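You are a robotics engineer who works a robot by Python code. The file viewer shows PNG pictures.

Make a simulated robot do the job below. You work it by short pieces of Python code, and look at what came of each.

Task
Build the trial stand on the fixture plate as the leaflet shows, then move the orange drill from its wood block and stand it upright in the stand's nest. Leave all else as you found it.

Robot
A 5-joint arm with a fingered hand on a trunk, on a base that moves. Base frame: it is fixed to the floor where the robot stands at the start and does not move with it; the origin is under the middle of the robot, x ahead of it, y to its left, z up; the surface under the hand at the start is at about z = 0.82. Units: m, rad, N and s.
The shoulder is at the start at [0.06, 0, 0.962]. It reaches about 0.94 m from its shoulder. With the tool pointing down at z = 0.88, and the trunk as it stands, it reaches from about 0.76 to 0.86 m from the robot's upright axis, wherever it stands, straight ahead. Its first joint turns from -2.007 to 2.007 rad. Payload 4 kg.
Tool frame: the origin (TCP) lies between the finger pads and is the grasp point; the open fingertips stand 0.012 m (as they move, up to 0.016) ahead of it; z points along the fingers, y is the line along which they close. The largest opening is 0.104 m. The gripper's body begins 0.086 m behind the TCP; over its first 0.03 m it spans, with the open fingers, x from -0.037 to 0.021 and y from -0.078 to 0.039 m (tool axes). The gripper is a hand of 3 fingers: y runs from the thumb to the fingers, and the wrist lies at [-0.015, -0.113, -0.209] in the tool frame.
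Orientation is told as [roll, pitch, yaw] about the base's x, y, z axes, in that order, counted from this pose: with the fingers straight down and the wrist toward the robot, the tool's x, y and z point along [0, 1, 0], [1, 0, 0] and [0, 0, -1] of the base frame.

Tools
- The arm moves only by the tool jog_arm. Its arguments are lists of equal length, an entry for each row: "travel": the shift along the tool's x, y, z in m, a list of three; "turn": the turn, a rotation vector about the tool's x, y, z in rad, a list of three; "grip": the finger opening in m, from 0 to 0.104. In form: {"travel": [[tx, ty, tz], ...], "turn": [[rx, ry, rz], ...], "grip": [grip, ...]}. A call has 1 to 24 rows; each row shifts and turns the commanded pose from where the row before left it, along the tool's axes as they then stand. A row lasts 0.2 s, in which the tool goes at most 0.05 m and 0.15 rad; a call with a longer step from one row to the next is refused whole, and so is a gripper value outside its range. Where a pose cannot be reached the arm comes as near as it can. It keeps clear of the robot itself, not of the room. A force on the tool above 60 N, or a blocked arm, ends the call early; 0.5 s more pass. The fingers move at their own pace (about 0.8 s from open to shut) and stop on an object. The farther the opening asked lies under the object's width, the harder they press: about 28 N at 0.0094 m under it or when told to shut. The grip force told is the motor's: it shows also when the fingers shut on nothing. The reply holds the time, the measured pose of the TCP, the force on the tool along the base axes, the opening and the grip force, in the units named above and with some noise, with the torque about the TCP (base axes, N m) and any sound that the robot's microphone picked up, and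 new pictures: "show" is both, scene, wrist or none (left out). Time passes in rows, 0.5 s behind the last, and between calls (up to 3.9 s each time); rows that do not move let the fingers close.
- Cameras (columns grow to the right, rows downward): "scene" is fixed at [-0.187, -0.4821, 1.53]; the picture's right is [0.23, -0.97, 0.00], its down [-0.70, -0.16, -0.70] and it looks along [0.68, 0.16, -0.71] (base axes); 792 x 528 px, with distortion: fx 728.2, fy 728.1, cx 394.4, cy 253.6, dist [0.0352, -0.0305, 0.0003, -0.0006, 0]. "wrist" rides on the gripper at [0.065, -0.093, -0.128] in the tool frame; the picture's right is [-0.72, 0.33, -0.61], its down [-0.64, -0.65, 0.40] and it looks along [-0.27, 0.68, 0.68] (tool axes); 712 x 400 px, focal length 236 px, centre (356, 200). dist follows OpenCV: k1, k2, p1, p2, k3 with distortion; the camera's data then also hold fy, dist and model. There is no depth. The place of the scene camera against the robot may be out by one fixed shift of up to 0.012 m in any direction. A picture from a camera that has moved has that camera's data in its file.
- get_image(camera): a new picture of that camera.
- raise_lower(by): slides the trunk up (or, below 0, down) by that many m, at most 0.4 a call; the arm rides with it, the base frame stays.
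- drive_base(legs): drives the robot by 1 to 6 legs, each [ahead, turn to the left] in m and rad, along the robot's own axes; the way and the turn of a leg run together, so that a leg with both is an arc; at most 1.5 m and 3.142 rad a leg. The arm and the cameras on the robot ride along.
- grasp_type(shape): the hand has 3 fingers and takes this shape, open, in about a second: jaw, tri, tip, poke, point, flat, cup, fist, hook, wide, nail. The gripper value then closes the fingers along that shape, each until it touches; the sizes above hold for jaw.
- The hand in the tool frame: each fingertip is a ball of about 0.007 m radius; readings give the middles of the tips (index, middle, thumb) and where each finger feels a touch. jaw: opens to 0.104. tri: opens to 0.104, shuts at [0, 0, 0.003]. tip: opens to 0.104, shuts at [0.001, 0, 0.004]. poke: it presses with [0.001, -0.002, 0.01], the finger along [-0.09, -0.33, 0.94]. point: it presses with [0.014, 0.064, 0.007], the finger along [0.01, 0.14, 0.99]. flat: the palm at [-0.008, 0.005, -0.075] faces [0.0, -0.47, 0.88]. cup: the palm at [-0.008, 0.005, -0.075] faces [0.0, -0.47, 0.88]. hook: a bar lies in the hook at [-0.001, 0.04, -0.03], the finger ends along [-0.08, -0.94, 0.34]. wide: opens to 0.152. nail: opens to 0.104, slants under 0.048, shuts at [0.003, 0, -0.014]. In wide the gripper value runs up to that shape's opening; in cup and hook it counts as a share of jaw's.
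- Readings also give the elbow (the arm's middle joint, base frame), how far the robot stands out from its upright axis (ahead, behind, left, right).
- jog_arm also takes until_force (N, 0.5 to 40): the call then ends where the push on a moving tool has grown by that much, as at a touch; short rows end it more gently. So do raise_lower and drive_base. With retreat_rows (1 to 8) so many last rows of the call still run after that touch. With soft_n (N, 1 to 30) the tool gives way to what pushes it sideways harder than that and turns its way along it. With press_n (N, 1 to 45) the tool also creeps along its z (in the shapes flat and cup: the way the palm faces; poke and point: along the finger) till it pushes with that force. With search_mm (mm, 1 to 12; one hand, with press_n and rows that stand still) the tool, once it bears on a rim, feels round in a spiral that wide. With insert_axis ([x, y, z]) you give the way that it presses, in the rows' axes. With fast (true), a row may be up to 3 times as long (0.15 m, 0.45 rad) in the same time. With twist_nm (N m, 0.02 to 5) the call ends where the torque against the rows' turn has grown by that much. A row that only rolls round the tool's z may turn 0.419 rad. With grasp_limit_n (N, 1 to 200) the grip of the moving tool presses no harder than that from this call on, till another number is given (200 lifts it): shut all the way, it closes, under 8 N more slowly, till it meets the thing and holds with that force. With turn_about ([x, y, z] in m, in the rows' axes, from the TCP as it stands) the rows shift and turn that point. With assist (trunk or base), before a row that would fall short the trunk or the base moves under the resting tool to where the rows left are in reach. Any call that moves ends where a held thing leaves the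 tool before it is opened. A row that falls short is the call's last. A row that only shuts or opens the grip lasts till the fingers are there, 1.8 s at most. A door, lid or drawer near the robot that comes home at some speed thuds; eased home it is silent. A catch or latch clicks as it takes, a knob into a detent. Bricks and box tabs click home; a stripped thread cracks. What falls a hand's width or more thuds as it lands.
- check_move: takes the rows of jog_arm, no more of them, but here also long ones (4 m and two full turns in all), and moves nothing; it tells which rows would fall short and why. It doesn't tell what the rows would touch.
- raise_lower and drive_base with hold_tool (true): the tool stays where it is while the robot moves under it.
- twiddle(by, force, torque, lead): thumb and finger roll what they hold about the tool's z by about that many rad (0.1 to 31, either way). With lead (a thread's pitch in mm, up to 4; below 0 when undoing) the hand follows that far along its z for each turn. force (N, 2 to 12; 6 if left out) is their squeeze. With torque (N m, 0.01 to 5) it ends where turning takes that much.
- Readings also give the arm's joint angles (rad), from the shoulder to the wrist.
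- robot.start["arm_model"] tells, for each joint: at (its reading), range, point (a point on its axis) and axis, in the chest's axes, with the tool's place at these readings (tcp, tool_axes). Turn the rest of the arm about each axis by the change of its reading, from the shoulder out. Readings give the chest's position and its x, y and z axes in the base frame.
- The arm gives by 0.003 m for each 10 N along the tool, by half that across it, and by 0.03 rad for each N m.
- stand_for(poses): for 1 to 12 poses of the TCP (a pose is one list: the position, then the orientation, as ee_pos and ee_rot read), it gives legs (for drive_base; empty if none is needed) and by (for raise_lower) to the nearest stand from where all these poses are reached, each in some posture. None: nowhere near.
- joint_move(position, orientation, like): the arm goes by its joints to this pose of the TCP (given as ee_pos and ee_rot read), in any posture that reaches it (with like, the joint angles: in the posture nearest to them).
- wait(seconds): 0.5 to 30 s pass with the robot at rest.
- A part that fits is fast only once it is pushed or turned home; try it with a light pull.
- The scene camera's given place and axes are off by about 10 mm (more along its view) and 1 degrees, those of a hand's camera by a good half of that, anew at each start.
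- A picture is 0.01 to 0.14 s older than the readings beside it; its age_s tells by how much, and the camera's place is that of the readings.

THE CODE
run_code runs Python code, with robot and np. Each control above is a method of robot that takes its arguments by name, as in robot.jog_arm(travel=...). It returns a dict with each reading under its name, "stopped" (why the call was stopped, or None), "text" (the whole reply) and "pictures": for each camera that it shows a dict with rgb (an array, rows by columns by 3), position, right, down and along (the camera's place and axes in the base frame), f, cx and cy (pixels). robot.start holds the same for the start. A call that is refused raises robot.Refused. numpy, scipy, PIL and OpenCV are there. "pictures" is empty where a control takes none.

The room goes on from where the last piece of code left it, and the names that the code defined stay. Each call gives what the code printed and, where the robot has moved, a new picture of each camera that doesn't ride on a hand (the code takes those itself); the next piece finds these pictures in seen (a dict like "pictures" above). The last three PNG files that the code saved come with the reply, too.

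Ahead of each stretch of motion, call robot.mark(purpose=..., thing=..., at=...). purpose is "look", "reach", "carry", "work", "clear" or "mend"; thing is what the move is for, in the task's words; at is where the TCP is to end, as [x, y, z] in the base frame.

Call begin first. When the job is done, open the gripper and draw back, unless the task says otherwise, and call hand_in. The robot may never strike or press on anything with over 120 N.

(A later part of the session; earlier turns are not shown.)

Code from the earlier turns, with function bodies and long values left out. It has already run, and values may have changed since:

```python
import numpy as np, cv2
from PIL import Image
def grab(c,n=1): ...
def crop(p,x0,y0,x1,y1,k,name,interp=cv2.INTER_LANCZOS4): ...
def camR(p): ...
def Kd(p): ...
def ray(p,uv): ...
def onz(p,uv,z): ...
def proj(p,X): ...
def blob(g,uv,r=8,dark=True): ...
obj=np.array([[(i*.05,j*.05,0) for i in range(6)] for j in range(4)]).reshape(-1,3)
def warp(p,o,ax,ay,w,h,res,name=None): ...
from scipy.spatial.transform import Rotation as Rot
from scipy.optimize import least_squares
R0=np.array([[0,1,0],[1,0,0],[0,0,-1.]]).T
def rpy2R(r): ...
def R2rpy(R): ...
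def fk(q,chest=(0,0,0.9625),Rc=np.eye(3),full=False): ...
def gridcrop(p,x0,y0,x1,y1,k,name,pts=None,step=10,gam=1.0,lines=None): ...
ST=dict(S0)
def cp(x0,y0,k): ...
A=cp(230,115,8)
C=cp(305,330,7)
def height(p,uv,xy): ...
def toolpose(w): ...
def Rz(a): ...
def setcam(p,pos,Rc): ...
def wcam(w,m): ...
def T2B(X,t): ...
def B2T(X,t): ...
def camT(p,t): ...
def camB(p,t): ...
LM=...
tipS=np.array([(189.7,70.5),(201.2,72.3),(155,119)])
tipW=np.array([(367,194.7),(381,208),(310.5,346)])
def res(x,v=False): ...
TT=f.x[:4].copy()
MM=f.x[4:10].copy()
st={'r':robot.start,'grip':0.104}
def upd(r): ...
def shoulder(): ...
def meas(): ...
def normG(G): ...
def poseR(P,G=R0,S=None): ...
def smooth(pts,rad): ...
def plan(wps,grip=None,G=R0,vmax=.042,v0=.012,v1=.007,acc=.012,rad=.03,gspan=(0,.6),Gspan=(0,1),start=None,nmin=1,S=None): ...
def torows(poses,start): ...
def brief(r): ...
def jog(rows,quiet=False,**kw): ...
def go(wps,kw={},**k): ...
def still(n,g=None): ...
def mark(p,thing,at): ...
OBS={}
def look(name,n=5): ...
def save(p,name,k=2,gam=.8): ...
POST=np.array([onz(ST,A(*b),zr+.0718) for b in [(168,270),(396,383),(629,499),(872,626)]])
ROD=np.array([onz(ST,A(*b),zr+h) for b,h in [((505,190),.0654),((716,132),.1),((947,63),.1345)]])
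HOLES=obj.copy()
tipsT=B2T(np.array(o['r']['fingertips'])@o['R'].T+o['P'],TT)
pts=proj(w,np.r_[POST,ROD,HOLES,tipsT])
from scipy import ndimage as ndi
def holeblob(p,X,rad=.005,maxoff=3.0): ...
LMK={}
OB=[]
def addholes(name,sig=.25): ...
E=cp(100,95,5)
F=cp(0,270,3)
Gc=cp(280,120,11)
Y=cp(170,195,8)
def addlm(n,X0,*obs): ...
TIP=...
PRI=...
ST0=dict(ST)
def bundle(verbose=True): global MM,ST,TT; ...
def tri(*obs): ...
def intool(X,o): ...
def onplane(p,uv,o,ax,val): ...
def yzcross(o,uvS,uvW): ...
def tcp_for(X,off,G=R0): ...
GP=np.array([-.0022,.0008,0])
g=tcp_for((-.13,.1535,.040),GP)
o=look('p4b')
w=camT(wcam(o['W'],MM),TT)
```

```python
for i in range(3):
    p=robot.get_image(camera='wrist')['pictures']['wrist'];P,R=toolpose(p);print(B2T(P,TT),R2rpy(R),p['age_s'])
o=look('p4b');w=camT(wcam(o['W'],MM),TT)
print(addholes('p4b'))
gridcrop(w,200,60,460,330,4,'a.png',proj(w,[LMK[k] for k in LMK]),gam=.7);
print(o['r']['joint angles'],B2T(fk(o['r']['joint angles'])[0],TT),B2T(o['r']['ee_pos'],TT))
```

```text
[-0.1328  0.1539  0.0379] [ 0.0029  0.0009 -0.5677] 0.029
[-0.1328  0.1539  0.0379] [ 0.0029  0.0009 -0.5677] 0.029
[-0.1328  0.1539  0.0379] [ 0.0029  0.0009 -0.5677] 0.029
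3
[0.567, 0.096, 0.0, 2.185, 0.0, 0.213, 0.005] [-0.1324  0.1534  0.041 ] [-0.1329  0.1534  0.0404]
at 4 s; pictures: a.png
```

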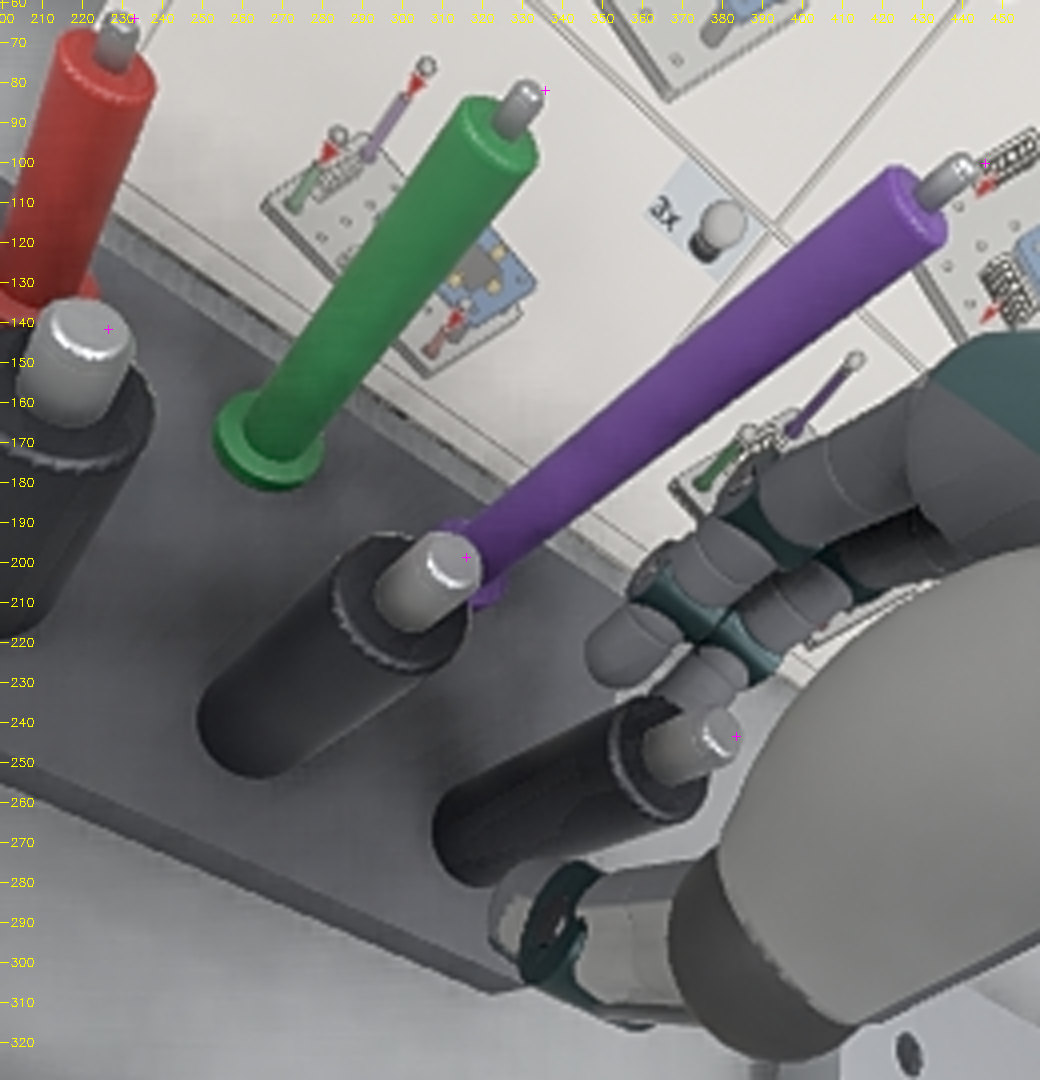

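```python
def rpose(r):
    Pf,Rf=fk(r['joint angles'],r['chest position'],np.array(r['chest axes']).T)
    Pe=np.array(r['ee_pos']);Re=rpy2R(r['ee_rot'])
    return (Pf+Pe)/2,Rot.from_matrix([Rf,Re]).mean().as_matrix(),Pe-Pf,Rot.from_matrix(Re@Rf.T).as_rotvec()
def meas(): return rpose(st['r'])[:2]
for n,o in OBS.items():
    P,R,dp,dr=rpose(o['r']); Pc,Rc_=toolpose(o['W']) if 'tp' not in o['W'] else (P,R); print(n,dp,dr,Pc-P,Rot.from_matrix(Rc_@R.T).as_rotvec())
    o['P'],o['R']=P,R; o['W']['tp']=(P,R)
def toolpose(w): return w['tp']
def look(name,n=5):
    o=dict(S=grab('scene',n),W=grab('wrist',n),r=st['r']); o['P'],o['R']=meas(); o['W']['tp']=(o['P'],o['R']); OBS[name]=o; return o
OB[:]=[x for x in OB if x[0]!='p4b']
E2=cp(200,60,4)
for n,e in [('post1',(80,328)),('post2',(453,560)),('post3',(720,732)),('rod0',(119,25)),('rod1',(529,92)),('rod2',(963,166))]: OB.append(('p4b','W',n,E2(*e),.6))
print(addholes('p4b'))
DV={}
def bundle(verbose=True):
    global TT,MM,ST
    names=list(LMK); views=sorted({o[0] for o in OB if o[1]=='W'}); nl=16+3*len(names)
    def un(x):
        t=x[:4];m=x[4:10];sc=setcam(ST0,ST0['position']+x[10:13],Rot.from_rotvec(x[13:16]).as_matrix()@camR(ST0))
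        return t,m,sc,{n:x[16+3*i:19+3*i] for i,n in enumerate(names)},{v:x[nl+6*i:nl+6*i+6] for i,v in enumerate(views)}
    groups={}
    for o in OB: groups.setdefault(o[:2],[]).append(o)
    def res(x):
        t,m,sc,L,dv=un(x);r=[];cams={};tps={}
        def tp_(v):
            if v not in tps:
                o=OBS[v];d=dv.get(v,np.zeros(6)); tps[v]=(o['P']+d[:3],Rot.from_rotvec(d[3:]).as_matrix()@o['R'])
            return tps[v]
        def cam(v,c):
            if c=='S': return sc
            if v not in cams: cams[v]=camT(wcam(dict(OBS[v]['W'],tp=tp_(v)),m),t)
            return cams[v]
        for (v,c),os_ in groups.items():
            X=np.array([L[o[2]] if isinstance(o[2],str) else (o[2][0]*.05,o[2][1]*.05,0) for o in os_])
            r+=list(((proj(cam(v,c),X)-np.array([o[3] for o in os_]))/np.array([o[4] for o in os_])[:,None]).ravel())
        for v,c,k,uv,sg in TIP:
            P,R=tp_(v);X=B2T(R@np.array(OBS[v]['r']['fingertips'][k])+P,t); r+=list((proj(cam(v,c),X)-uv)/sg)
        r+=list(m[:3]/.006)+list(m[3:]/.009)
        for p in PRI: r+=p(L)
        for n in names: r+=list((L[n]-LMK[n])/.05)
        for v in views: r+=list(dv[v][:3]/.0004)+list(dv[v][3:]/.0012)
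        return np.array(r)
    x0=np.r_[TT,MM,np.zeros(6),np.concatenate([LMK[n] for n in names]),np.zeros(6*len(views))]
    f=least_squares(res,x0,loss='soft_l1',f_scale=2,x_scale=.001,max_nfev=15)
    TT,MM,ST,L,dv=un(f.x); LMK.update(L); DV.update(dv)
    print('TT',TT,'MM',MM,'rms',np.sqrt((f.fun**2).mean()).round(2)); print('sd',np.sqrt(np.diag(np.linalg.inv(f.jac.T@f.jac)))[:10])
    i=0
    for key,os_ in groups.items():
        e=f.fun[i:i+2*len(os_)].reshape(-1,2)*np.array([o[4] for o in os_])[:,None];i+=2*len(os_)
        if verbose: print(key,len(os_),'rms',np.sqrt((e**2).mean()).round(2),dv.get(key[0]) if key[1]=='W' else '')
    if verbose: print('tips',(f.fun[i:i+2*len(TIP)].reshape(-1,2)*np.array([o[4] for o in TIP])[:,None]).round(1).tolist())
bundle()
print(LMK['post3'],intool(LMK['post3'],OBS['p4b']))
```

```text
start [-0.0001  0.0002 -0.0002] [ 0.     -0.0002  0.0001] [-0.0001 -0.0002  0.0005] [ 0.0001 -0.0001 -0.0001]
p4a [ 0.0004 -0.0002  0.0006] [-0.0017 -0.0006 -0.0019] [ 0.     -0.001  -0.0002] [ 0.0005 -0.001   0.0024]
p4b [ 0.0001  0.0003 -0.0006] [ 0.0021 -0.0003  0.0001] [ 0.0005 -0.     -0.0028] [0.0003 0.0026 0.0034]
7
TT [ 0.2783 -0.3055  0.8437 -1.9666] MM [ 0.0001  0.0053  0.005  -0.013  -0.0081  0.0103] rms 0.38
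sd [0.0005 0.0007 0.0005 0.0023 0.0004 0.0005 0.0005 0.0024 0.0018 0.0021]
('start', 'S') 43 rms 0.07 
('p4a', 'W') 21 rms 0.2 [ 0.0002  0.0002  0.0001  0.     -0.0004  0.0009]
('start', 'W') 8 rms 0.1 [-0.     -0.0001  0.0002 -0.0002 -0.0003 -0.0002]
('p4b', 'W') 13 rms 0.33 [-0.0002 -0.0001 -0.0003 -0.0001  0.0003 -0.0006]
tips [[-0.2, -0.1], [0.5, -0.2], [-0.1, 0.4], [-0.6, -0.3], [0.4, -0.4], [1.4, -2.4], [0.4, -0.3], [0.0, -0.1], [-0.2, -1.6], [-0.4, 0.3], [-0.3, 0.6], [1.3, -0.3]]
[-0.1295  0.1532  0.0659] [-0.002   0.0004 -0.025 ]
at 4 s; pictures: none, as the robot has not moved
```

```python
r=jog(still(2,0.008)); print(r['fingertips'])
mark('carry','black post',(.25,.15,.045))
P,R=meas();g=B2T(P,TT)
r=go([g+[0,0,.034]],vmax=.012,v0=.005,v1=.012,kw=dict(until_force=25)); print(r['fingertips'])
o=look('p4c');w=camT(wcam(o['W'],MM),TT)
gridcrop(w,270,170,430,330,7,'a.png',gam=.7);gridcrop(o['S'],290,130,400,250,8,'b.png',gam=.7);
```

```text
t 5.2 stop None T [-0.1317  0.1534  0.0409] tilt [ 0.004 -0.002] F [0.4, -0.4, 0.3] w 0.0161 18.7
    mean force: [0.05, 0.04, 0.26]
    touch: [[0.0046, 0.0108, 0.0035], [-0.0082, 0.0109, 0.003], [0.0001, -0.009, 0.0021]]
    joints allow a turn about the tool's z of: [0.0, 0.0]
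[[0.0052, 0.0159, 0.0028], [-0.0109, 0.0143, 0.0038], [0.0, -0.013, 0.0028]]
t 7.1 stop None T [-0.131   0.1528  0.0737] tilt [-0.001  0.003] F [-0.1, -0.2, -0.2] w 0.0145 19.6
    touch: [[0.0045, 0.0104, 0.0031], [-0.0089, 0.0106, 0.0033], [-0.0007, -0.0099, 0.0017]]
    joints allow a turn about the tool's z of: [0.0, 0.0]
[[0.007, 0.0138, 0.0047], [-0.0107, 0.0138, 0.0034], [0.0, -0.0142, 0.0022]]
at 7 s; pictures: scene, a.png, b.png
```

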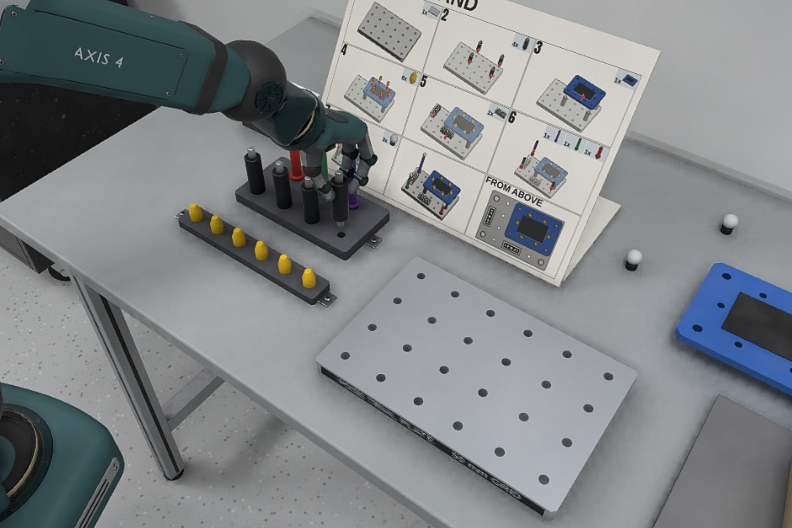

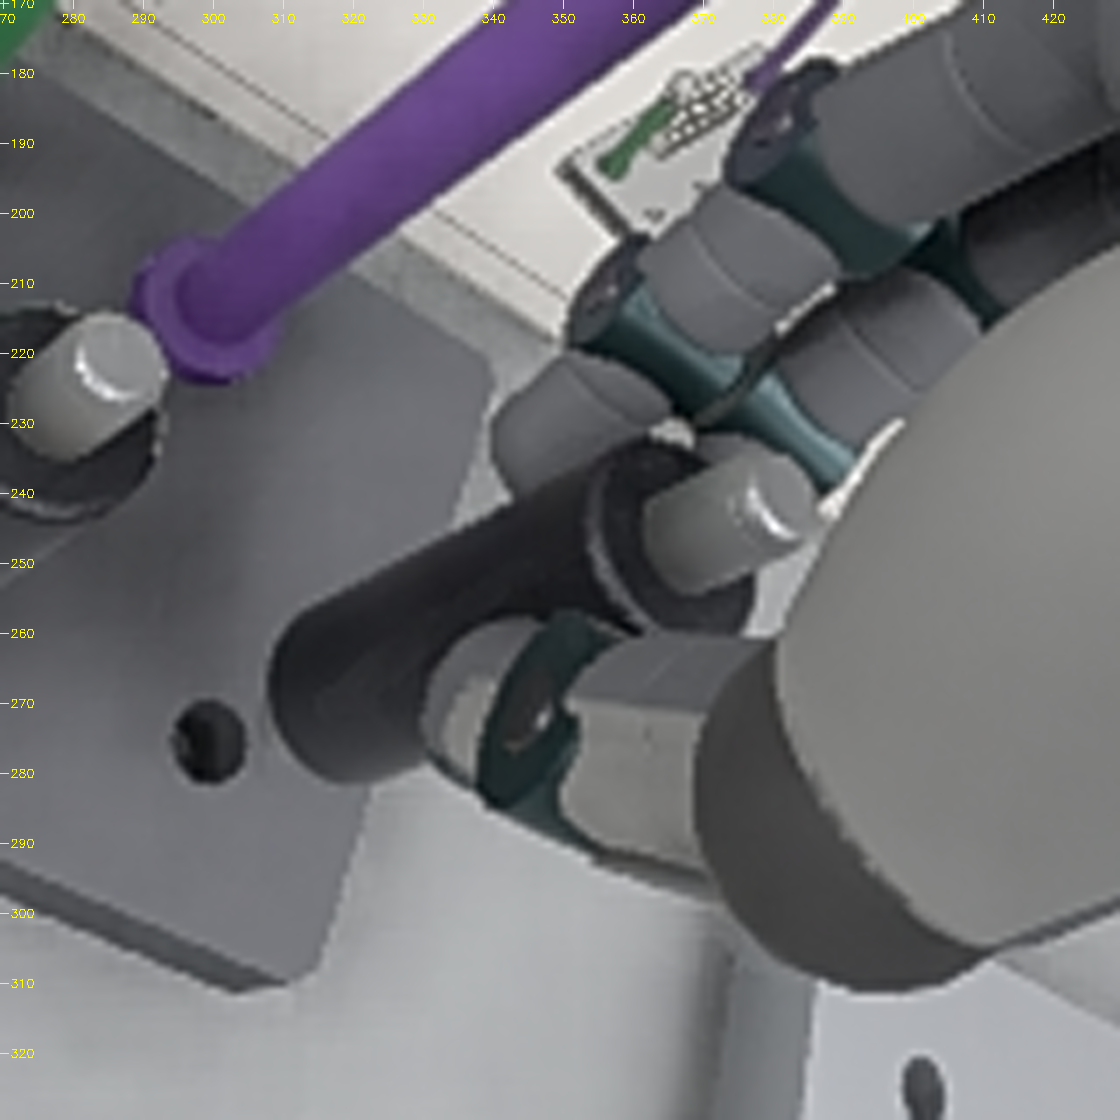

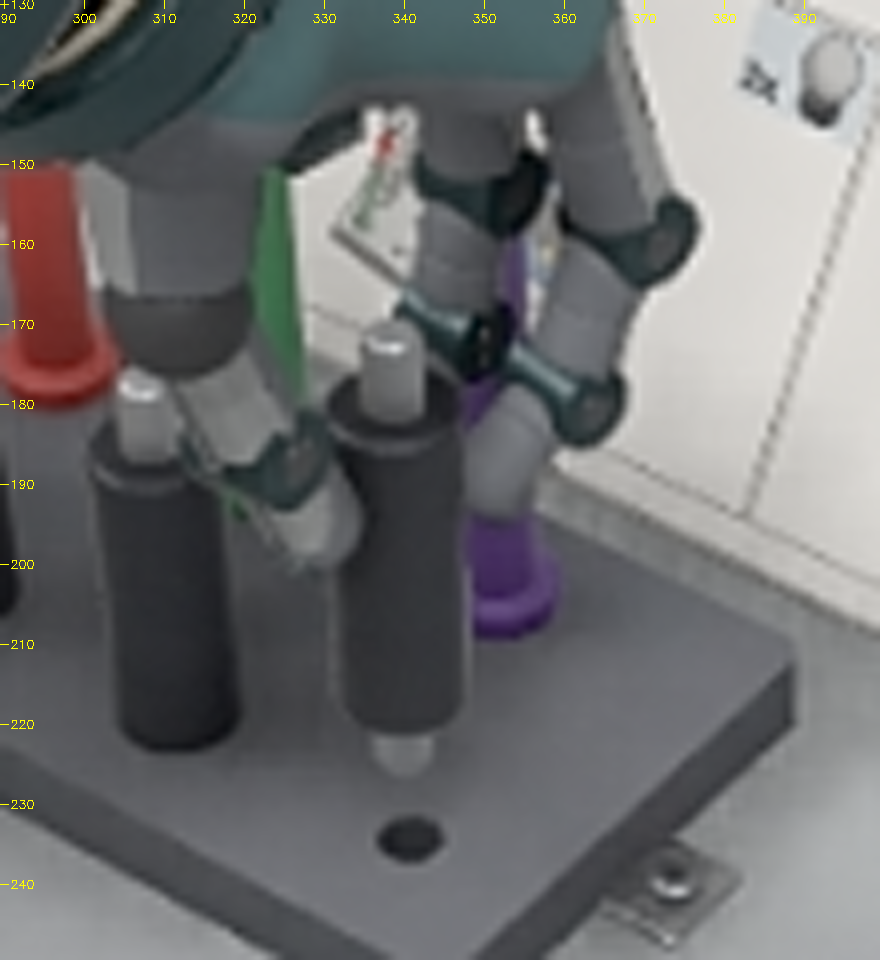

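```python
def meas():
    return st['est'] if st.get('est') is not None else rpose(st['r'])[:2]
def fuse(a,b,w):
    return a[0]*w+b[0]*(1-w),Rot.from_matrix([a[1],b[1]]).mean([w,1-w]).as_matrix()
def upd(r):
    if 'ee_pos' in r: st['r']=r; st['est']=None
    return r
def jog(rows,quiet=False,**kw):
    n=len(rows['grip']); P,R=meas()
    for t,u in zip(rows['travel'],rows['turn']): P=P+R@np.array(t); R=R@Rot.from_rotvec(u).as_matrix()
    for i in range(0,n,24):
        r=upd(robot.jog_arm(**{k:v[i:i+24] for k,v in rows.items()},**kw)); st['grip']=rows['grip'][min(n,i+24)-1]
        if r['stopped']: break
    m=meas()
    if not r['stopped'] and not any(k in kw for k in('press_n','soft_n','assist')) and np.linalg.norm(m[0]-P)<.003 and np.linalg.norm(r['wrist_force'])<2.5:
        st['est']=fuse((P,R),m,.6)
    if not quiet:
        brief(r); print('    meas-plan',((m[0]-P)@Rz(TT[3])*1000).round(1),(Rot.from_matrix(m[1]@R.T).as_rotvec()).round(3))
    return r
def brief(r):
    P,R=meas()
    print('t',r.get('time_s'),'stop',r['stopped'],'T',B2T(P,TT).round(4),'tilt',R2rpy(R)[:2].round(3),'F',r.get('wrist_force'),'w',r.get('gripper_width'),r.get('grip_force'))
    std=('time_s','ee_pos','ee_rot','wrist_force','ft_torque','gripper_width','grip_force','shape','fingertips','joint angles','elbow','trunk travel','robot x','stands out','chest ','joints allow')
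    for l in r['text'].split('\n'):
        if not l.startswith(std): print('   ',l)
g=tcp_for((.25,.15,.069),GP)
r=go([(-.11,.15,.09),(.22,.15,.09),g],rad=.05)
o=look('p4d');w=camT(wcam(o['W'],MM),TT)
save(w,'a.png');gridcrop(o['S'],520,230,680,410,6,'b.png',gam=.7);
```

```text
t 10.2 stop None T [0.2468 0.1498 0.072 ] tilt [-0.001 -0.005] F [0.9, -0.3, -0.8] w 0.0144 18.8
    touch: [[0.0047, 0.0105, 0.0043], [-0.008, 0.011, 0.0037], [0.0004, -0.0088, 0.0028]]
    meas-plan [-1.1 -1.1  3. ] [-0.005 -0.002  0.001]
at 10 s; pictures: scene, a.png, b.png
```

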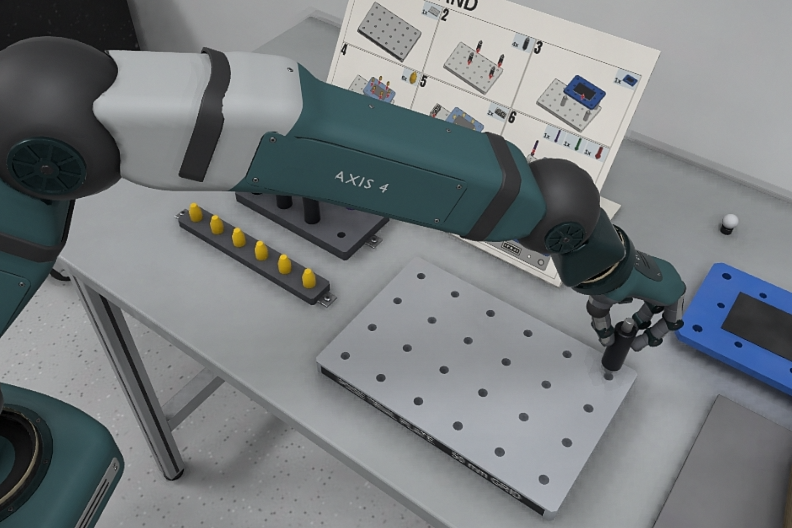

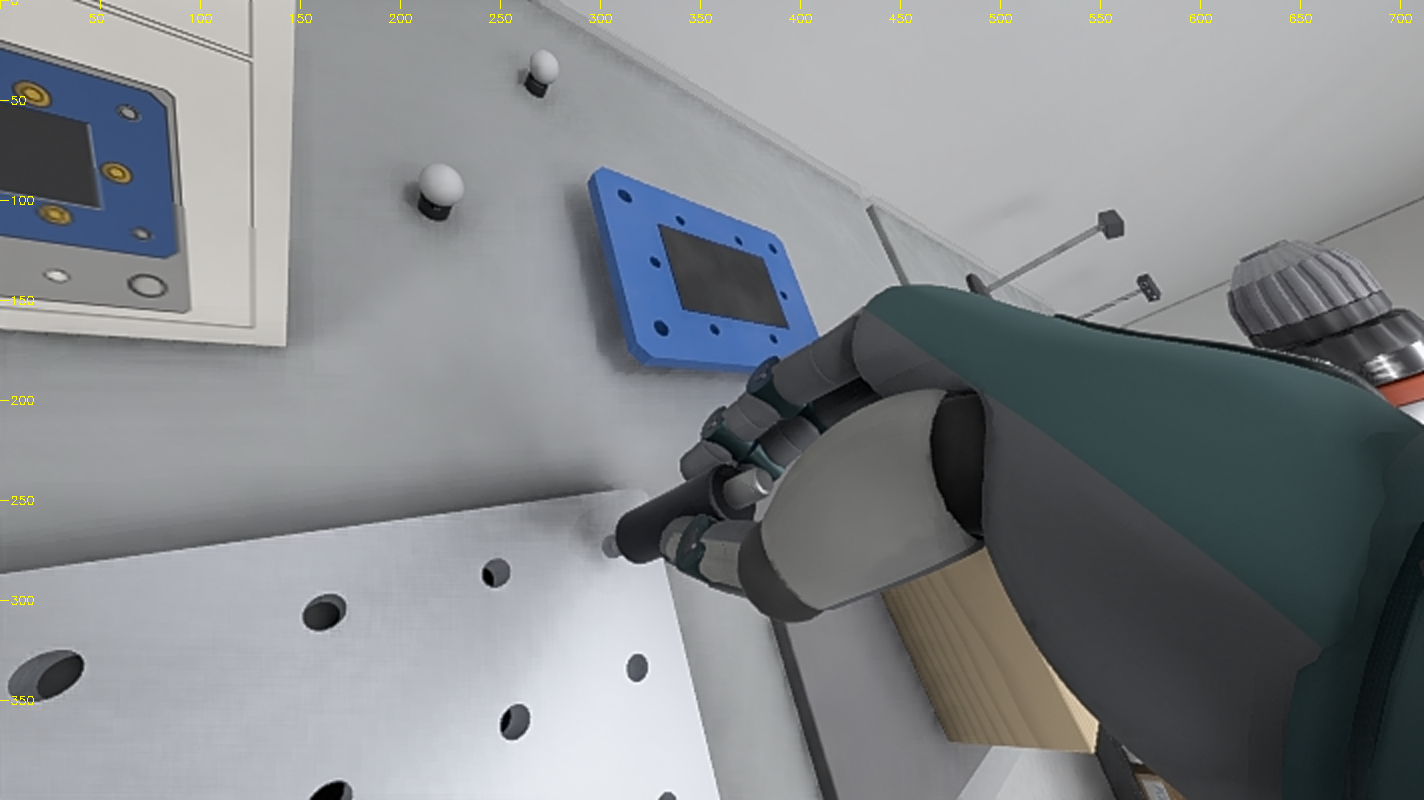

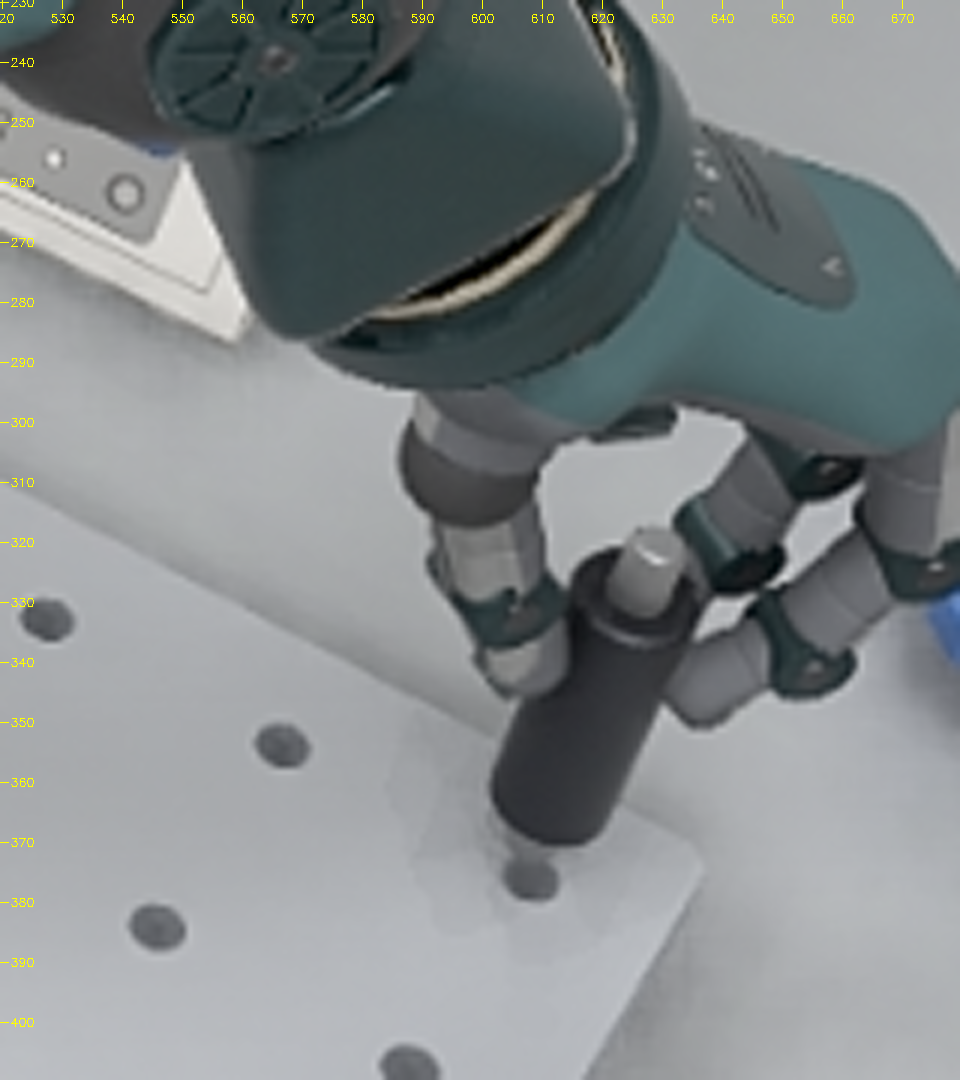

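```python
def holeblob(p,X,rad=.005,maxoff=6.0):
    ang=np.linspace(0,2*np.pi,48,endpoint=False); g=p['rgb'].mean(2) if p['rgb'].ndim==3 else p['rgb']
    X=np.array(X,float)
    if (X-p['position'])@p['along']<=0: return None
    c=proj(p,X)
    e=proj(p,X+rad*np.c_[np.cos(ang),np.sin(ang),0*ang]); ec=e.mean(0); dv=e-ec; off=np.zeros(2)
    if e[:,0].min()<2 or e[:,1].min()<2 or e[:,0].max()>g.shape[1]-3 or e[:,1].max()>g.shape[0]-3: return None
    # coarse search
    k=np.arange(-int(maxoff),int(maxoff)+1);O=np.array([(a,b) for a in k for b in k],float)
    def smp(q): return ndi.map_coordinates(g,[q[...,1],q[...,0]],order=1,mode='nearest')
    off=O[np.argmax((smp(ec+O[:,None]+1.3*dv)-smp(ec+O[:,None]+.75*dv)).mean(1))]
    sc=np.linspace(.5,1.6,45)
    for it in range(3):
        pr=smp(ec+off+dv[:,None,:]*sc[None,:,None])
        ins=pr[:,:6].mean(1); outs=pr[:,-4:].mean(1)
        if np.percentile(outs-ins,10)<12: return None
        gr=np.clip(np.diff(pr,axis=1),0,None); mid=(sc[1:]+sc[:-1])/2
        gr=np.clip(gr-.35*gr.max(1)[:,None],0,None); sr=(gr*mid).sum(1)/(gr.sum(1)+1e-9)
        off=off+2*((sr-sr.mean())[:,None]*dv).mean(0)
    if sr.std()>.07 or np.linalg.norm(off)>maxoff*1.3 or not .8<sr.mean()<1.25: return None
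    return c+off,sr.mean()*rad
print(addholes('p4d'),addholes('p4c'));bundle()
def vcam(name):
    o=OBS[name];d=DV.get(name,np.zeros(6));tp_=(o['P']+d[:3],Rot.from_rotvec(d[3:]).as_matrix()@o['R'])
    return camT(wcam(dict(o['W'],tp=tp_),MM),TT),tp_
def scam(name): return setcam(OBS[name]['S'],ST['position'],camR(ST))
def revol(cam,X,ax,segs):
    """outline samples (3D point, 3D tangent, outward dir) of stacked cylinders: segs=(r,h0,h1,bottom?,top?)"""
    ax=np.array(ax,float)/np.linalg.norm(ax);pts=[];tan=[];out=[]
    c=np.array(cam['position'])-X;cp_=c-ax*(c@ax);dist=np.linalg.norm(cp_);e1=cp_/dist;e2=np.cross(ax,e1)
    for r,h0,h1,bot,top in segs:
        th=np.arccos(r/dist)
        if h1>h0:
          for sg in(1,-1):
            n=np.cos(th)*e1+sg*np.sin(th)*e2
            for h in np.linspace(h0,h1,max(3,int((h1-h0)/.002)))[1:-1]: pts.append(X+ax*h+r*n);tan.append(ax);out.append(n)
        for on,h,rng in((bot,h0,np.linspace(-th,th,16)[1:-1]),(top,h1,np.linspace(th,2*np.pi-th,16)[1:-1])):
            if on:
                for a in rng:
                    n=np.cos(a)*e1+np.sin(a)*e2;pts.append(X+ax*h+r*n);tan.append(np.cross(ax,n));out.append(n)
    return np.array(pts),np.array(tan),np.array(out)
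def edgefit(cams,model,x0,prior,feat,srs=(4,2.5,1.5,1.5),thr=6):
    x=np.array(x0,float)
    for sr in srs:
        data=[]
        for cam in cams:
            p,t,n=model(cam,x);u=proj(cam,p);tt=proj(cam,p+t*1e-4)-u;nn=np.c_[tt[:,1],-tt[:,0]];nn/=np.linalg.norm(nn,axis=1)[:,None]
            nn*=np.sign(((proj(cam,p+n*1e-4)-u)*nn).sum(1))[:,None]
            ss=np.arange(-sr-1,sr+1.01,.1);q=u[:,None]+nn[:,None]*ss[None,:,None]
            g=feat(cam['rgb']);pr=ndi.map_coordinates(g,[q[...,1],q[...,0]],order=3,mode='nearest')
            gr=(pr[:,:-10]-pr[:,10:]);sm=ss[5:-5];k=gr.argmax(1);pk=gr.max(1)
            ok=(pk>thr)&(k>0)&(k<len(sm)-1)&(u[:,0]>1)&(u[:,1]>1)&(u[:,0]<g.shape[1]-2)&(u[:,1]<g.shape[0]-2)
            data.append((ok,u+nn*sm[k][:,None],nn))
        def res(x):
            r=[((proj(c,model(c,x)[0])-e)*nn).sum(1)[ok]/.35 for c,(ok,e,nn) in zip(cams,data)]
            return np.concatenate(r+[prior(x)])
        f=least_squares(res,x,loss='cauchy',f_scale=1.0,x_scale=.001,diff_step=None,max_nfev=20);x=f.x
    return x,data,np.sqrt(np.diag(np.linalg.inv(f.jac.T@f.jac+1e-6*np.eye(len(x)))))
DARK=lambda im:-im.mean(2)
def showfit(cams,model,x,data,name,k=8,m=14):
    ims=[]
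    for cam,(ok,e,nn) in zip(cams,data):
        u=proj(cam,model(cam,x)[0]);H,W_=cam['rgb'].shape[:2];lo=np.clip(u.min(0)-m,0,None).astype(int);hi=np.minimum(u.max(0)+m,[W_,H]).astype(int)
        if (hi-lo).min()<5: continue
        kk=min(k,max(2,int(650/(hi-lo).max())))
        im=gridcrop(cam,lo[0],lo[1],hi[0],hi[1],kk,None,gam=.65)
        for a,b,c in zip(u,e,ok):
            good=c and np.linalg.norm(a-b)<.6
            cv2.circle(im,tuple(np.round((a-lo+.5)*kk-.5).astype(int).tolist()),2,(0,255,0) if good else (255,0,0),-1)
        ims.append(im)
    H=max(i.shape[0] for i in ims);Image.fromarray(np.hstack([np.pad(i,((0,H-i.shape[0]),(0,4),(0,0))) for i in ims])).save(name)
POSTSEG=[(.01,0,.058,True,True)]
def heldfit(name,segs,off,feat,sig=(.002,.002,.001),tsig=.03,png='a.png',use='SW',**k):
    w,(P,R)=vcam(name);cams=[c for c,n in((scam(name),'S'),(w,'W')) if n in use]
    X0=B2T(P+R@np.array(off),TT)
    model=lambda c,x:revol(c,x[:3],[x[3],x[4],1],segs)
    x,data,sd=edgefit(cams,model,np.r_[X0,0,0],lambda x:np.r_[(x[:3]-X0)/np.array(sig),x[3:]/tsig],feat,**k)
    showfit(cams,model,x,data,png)
    print('fit',x,'sd',sd,'in tool',R.T@(T2B(x[:3],TT)-P),'n',[int(d[0].sum()) for d in data]);return x
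x=heldfit('p4c',POSTSEG,(-.002,0,.047),DARK,png='b.png')
x=heldfit('p4d',POSTSEG,(-.002,0,.047),DARK)
```

```text
5 5
TT [ 0.278  -0.3055  0.8438 -1.9671] MM [ 0.0002  0.0053  0.0049 -0.0125 -0.0082  0.0102] rms 0.37
sd [0.0004 0.0004 0.0004 0.0011 0.0003 0.0005 0.0004 0.002  0.0013 0.0014]
('start', 'S') 43 rms 0.07 
('p4a', 'W') 21 rms 0.2 [ 0.      0.0001  0.0002  0.     -0.0003  0.0007]
('start', 'W') 8 rms 0.11 [ 0.     -0.0001  0.0002 -0.0002 -0.0003 -0.0002]
('p4b', 'W') 13 rms 0.33 [-0.0004 -0.0001 -0.0002 -0.0001  0.0004 -0.0007]
('p4d', 'W') 5 rms 0.06 [ 0.      0.0001 -0.0001  0.0001 -0.0001 -0.0002]
('p4c', 'W') 5 rms 0.05 [ 0.0003  0.0001 -0.0001 -0.     -0.0001  0.0005]
tips [[-0.2, -0.1], [0.5, -0.2], [-0.1, 0.4], [-0.7, -0.3], [0.4, -0.3], [1.5, -2.5], [0.4, -0.3], [0.0, -0.1], [-0.2, -1.6], [-0.4, 0.3], [-0.3, 0.6], [1.4, -0.4]]
fit [-0.1297  0.1528  0.0266  0.0076  0.0494] sd [0.0001 0.0001 0.0002 0.0037 0.0041] in tool [-0.0016 -0.      0.0469] n [75, 67]
fit [0.2484 0.1501 0.0231 0.0327 0.0216] sd [0.0002 0.0002 0.0002 0.0047 0.0049] in tool [-0.0015  0.001   0.0486] n [76, 57]
at 10 s; pictures: b.png, a.png
```

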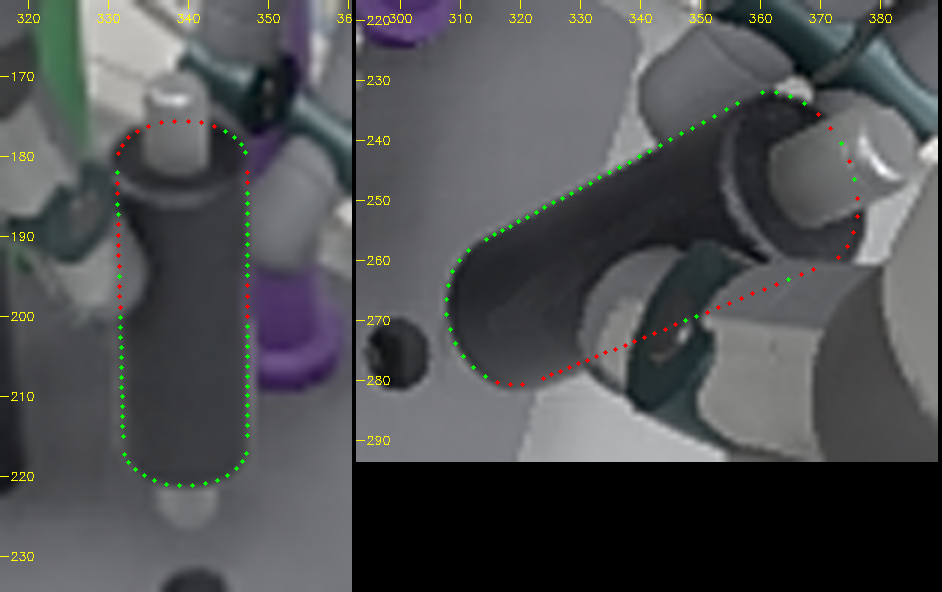

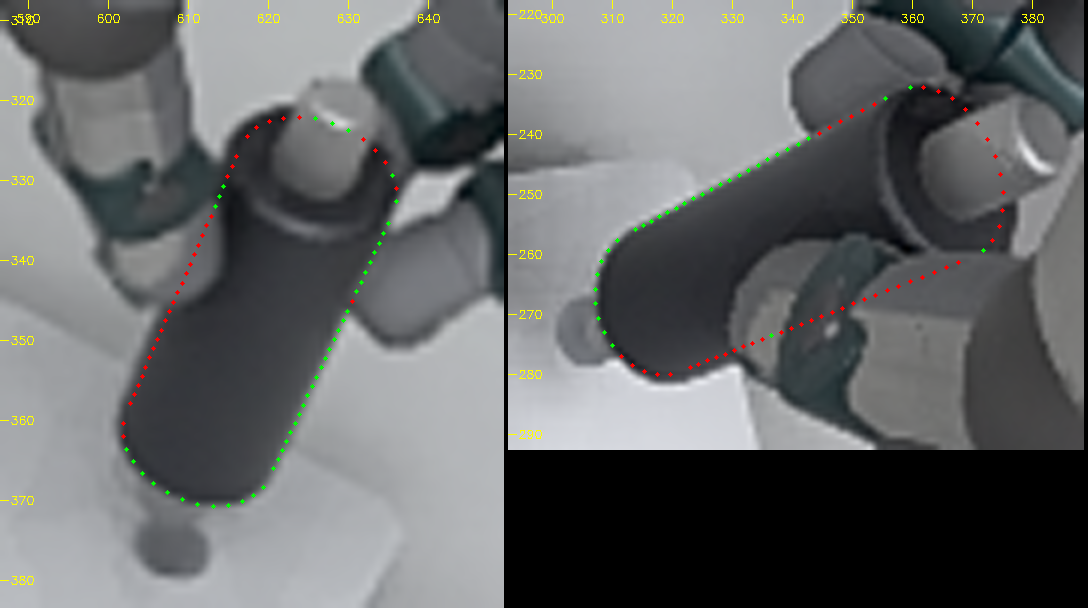

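```python
def heldfit(name,segs,off,feat,sig=(.002,.002,.001),tsig=.03,png='a.png',use='SW',X0=None,rsig=.0004,**k):
    w,(P,R)=vcam(name);cams=[c for c,n in((scam(name),'S'),(w,'W')) if n in use]
    X0=B2T(P+R@np.array(off),TT) if X0 is None else np.array(X0,float)
    model=lambda c,x:revol(c,x[:3],[x[3],x[4],1],segs,x[5],x[6])
    x,data,sd=edgefit(cams,model,np.r_[X0,0,0,0,0],lambda x:np.r_[(x[:3]-X0)/np.array(sig),x[3:5]/tsig,x[5]/rsig,x[6]/.001],feat,**k)
    showfit(cams,model,x,data,png)
    print('fit',x,'sd',sd[:5],'in tool',R.T@(T2B(x[:3],TT)-P),'n',[int(d[0].sum()) for d in data]);return x
def revol(cam,X,ax,segs,dr=0,dh=0):
    ax=np.array(ax,float)/np.linalg.norm(ax);pts=[];tan=[];out=[]
    c=np.array(cam['position'])-X;cp_=c-ax*(c@ax);dist=np.linalg.norm(cp_);e1=cp_/dist;e2=np.cross(ax,e1)
    for r,h0,h1,bot,top in segs:
        ns=max(3,int((h1-h0)/.002));r=r+dr;h1=h1+dh*(h1>h0);th=np.arccos(r/dist)
        if h1>h0:
          for sg in(1,-1):
            n=np.cos(th)*e1+sg*np.sin(th)*e2
            for h in np.linspace(h0,h1,ns)[1:-1]: pts.append(X+ax*h+r*n);tan.append(ax);out.append(n)
        for on,h,rng in((bot,h0,np.linspace(-th,th,16)[1:-1]),(top,h1,np.linspace(th,2*np.pi-th,16)[1:-1])):
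            if on:
                for a in rng:
                    n=np.cos(a)*e1+np.sin(a)*e2;pts.append(X+ax*h+r*n);tan.append(np.cross(ax,n));out.append(n)
    return np.array(pts),np.array(tan),np.array(out)
POSTSEG=[(.0102,0,.0595,True,True)]
x=heldfit('p4b',POSTSEG,(-.002,0,.047),DARK,png='c.png')
x=heldfit('p4c',POSTSEG,(-.002,0,.047),DARK,png='b.png')
x=heldfit('p4d',POSTSEG,(-.002,0,.047),DARK)
```

```text
fit [-0.13    0.1532 -0.0061 -0.0112 -0.0153  0.0004  0.0001] sd [0.0001 0.0001 0.0002 0.0042 0.0042] in tool [-0.0018  0.0003  0.0466] n [78, 71]
fit [-0.1296  0.153   0.0264  0.0018  0.0344 -0.0001  0.0001] sd [0.0001 0.0002 0.0002 0.0036 0.0045] in tool [-0.0017  0.0001  0.047 ] n [78, 67]
fit [ 0.2481  0.1494  0.025   0.0267  0.0142  0.0006 -0.0016] sd [0.0001 0.0001 0.0002 0.003  0.0031] in tool [-0.0017  0.0002  0.0467] n [78, 62]
at 10 s; pictures: c.png, b.png, a.png
```

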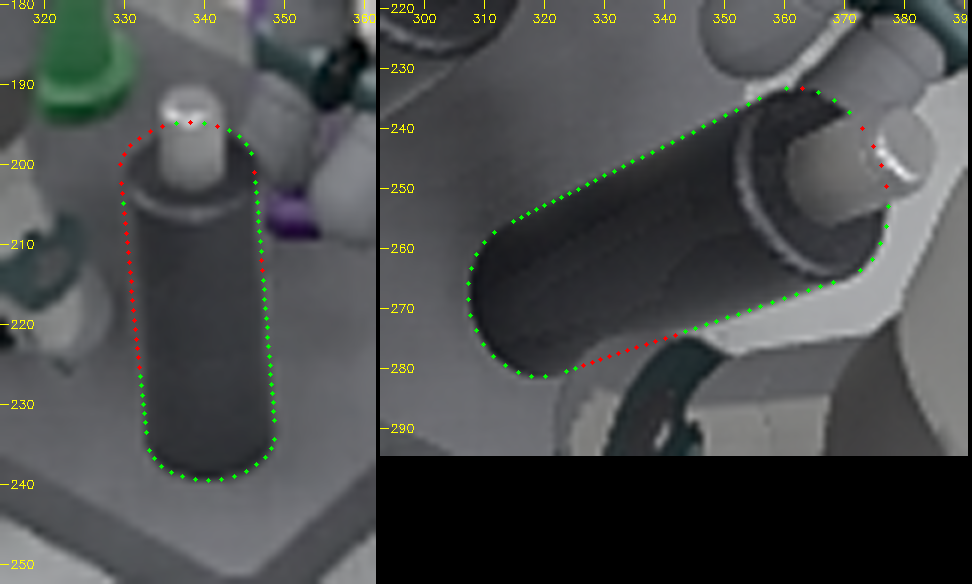

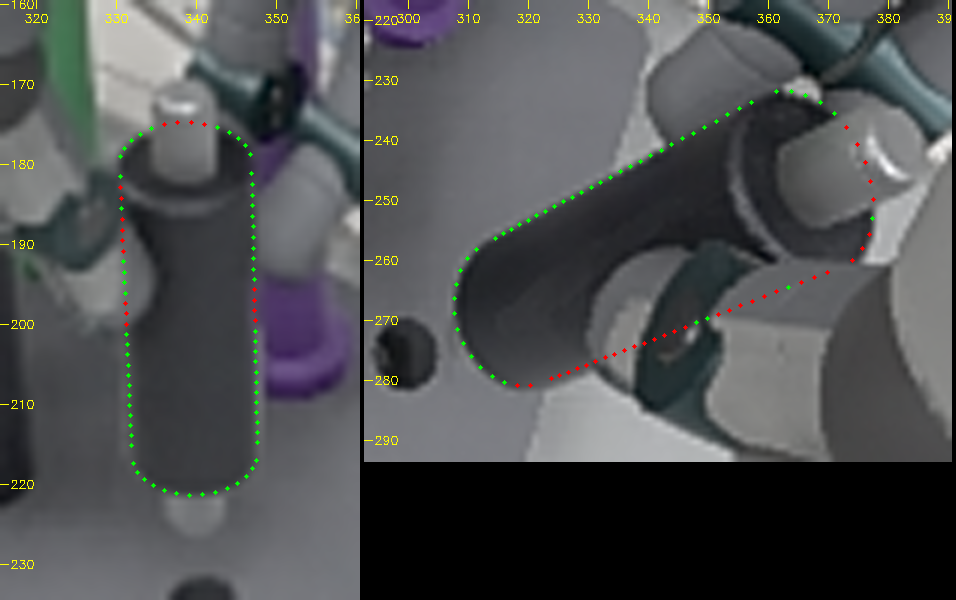

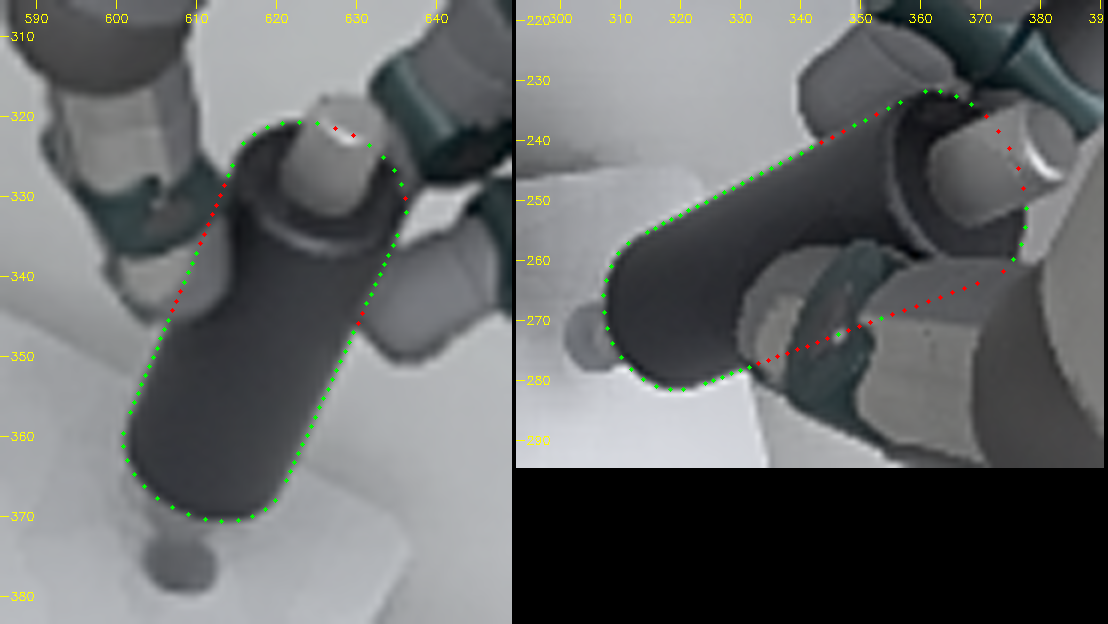

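```python
def held_from(x,name):
    w,(P,R)=vcam(name); a=np.array([x[3],x[4],1]);a/=np.linalg.norm(a)
    st['est']=(P,R)
    return R.T@(T2B(x[:3],TT)-P),R.T@Rz(TT[3])@a
def G_for(a_t,G=R0):
    a=G@a_t;ax=np.cross(a,[0,0,1]);s_=np.linalg.norm(ax)
    return normG(Rot.from_rotvec(ax/max(s_,1e-9)*np.arcsin(s_)).as_matrix()@G)
off,a_t=held_from(x,'p4d');Gp=G_for(a_t);print(off,a_t,R2rpy(Gp))
mark('work','black post',tcp_for((.25,.15,0),off,Gp))
g1=tcp_for((.25,.15,.018),off,Gp);g2=tcp_for((.25,.15,-.001),off,Gp)
r=go([g1,g2],G=Gp,Gspan=(0,.28),rad=.002,vmax=.004,v0=.004,v1=.004,kw=dict(until_force=7))
P,R=meas();print('bottom',B2T(P+R@off,TT))
```

```text
[-0.0017  0.0002  0.0467] [-0.0094  0.0341 -0.9994] [-0.0094 -0.0341  0.012 ]
t 12.1 stop None T [0.2493 0.1508 0.0467] tilt [-0.01 -0.03] F [-0.6, 1.4, 2.4] w 0.0156 22.3
    touch: [[0.0045, 0.01, 0.0026], [-0.0083, 0.0091, 0.0031], [0.0009, -0.0087, 0.0017]]
    meas-plan [2.2 0.6 1. ] [ 0.004  0.003 -0.   ]
bottom [0.2521 0.1504 0.    ]
at 12 s; pictures: scene
```

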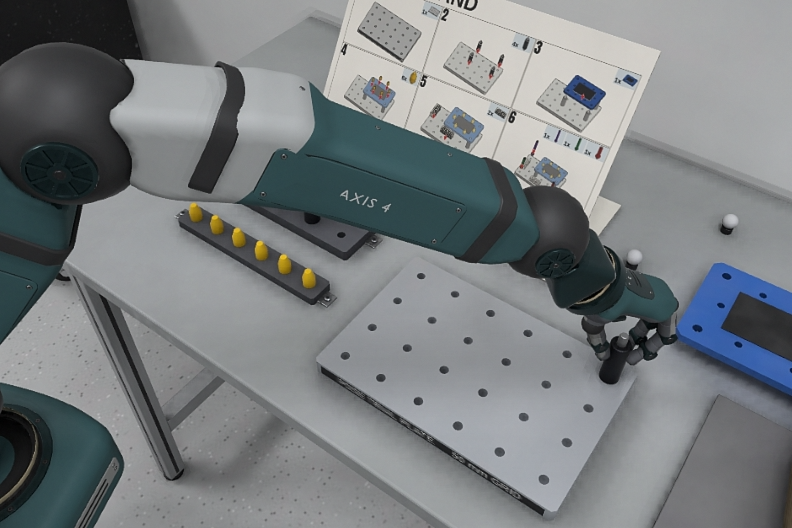

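```python
o=look('p4e');print(addholes('p4e'))
x=heldfit('p4e',POSTSEG,off,DARK,png='b.png')
r=jog(still(4),press_n=15)
P,R=meas();print('bottom',B2T(P+R@off,TT))
o=look('p4f');print(addholes('p4f'));bundle(False)
x=heldfit('p4f',POSTSEG,off,DARK)
```

```text
4
fit [ 0.2504  0.1502  0.0011  0.0035  0.0018  0.0005 -0.0013] sd [0.0001 0.0001 0.0002 0.0033 0.0031] in tool [-0.0007 -0.001   0.0456] n [78, 62]
t 13.0 stop None T [0.2498 0.1515 0.0451] tilt [-0.009 -0.036] F [0.0, 3.4, 13.8] w 0.0154 22.6
    mean force: [-0.37, 2.72, 10.41]
    touch: [[0.0054, 0.0101, 0.0033], [-0.0082, 0.0091, 0.0031], [0.0013, -0.01, 0.0016]]
    meas-plan [ 0.5  0.7 -1.5] [-0.006 -0.003  0.   ]
bottom [ 0.2527  0.1514 -0.0015]
4
TT [ 0.2779 -0.3058  0.8438 -1.9663] MM [ 0.0002  0.0052  0.0047 -0.0125 -0.0077  0.0107] rms 0.4
sd [0.0003 0.0003 0.0004 0.0009 0.0003 0.0005 0.0004 0.0019 0.0013 0.0013]
fit [ 0.2503  0.1502  0.0007  0.0031 -0.0005  0.0005 -0.0015] sd [0.0001 0.0001 0.0002 0.0031 0.003 ] in tool [-0.0008 -0.0012  0.045 ] n [78, 60]
at 13 s; pictures: scene, b.png, a.png
```

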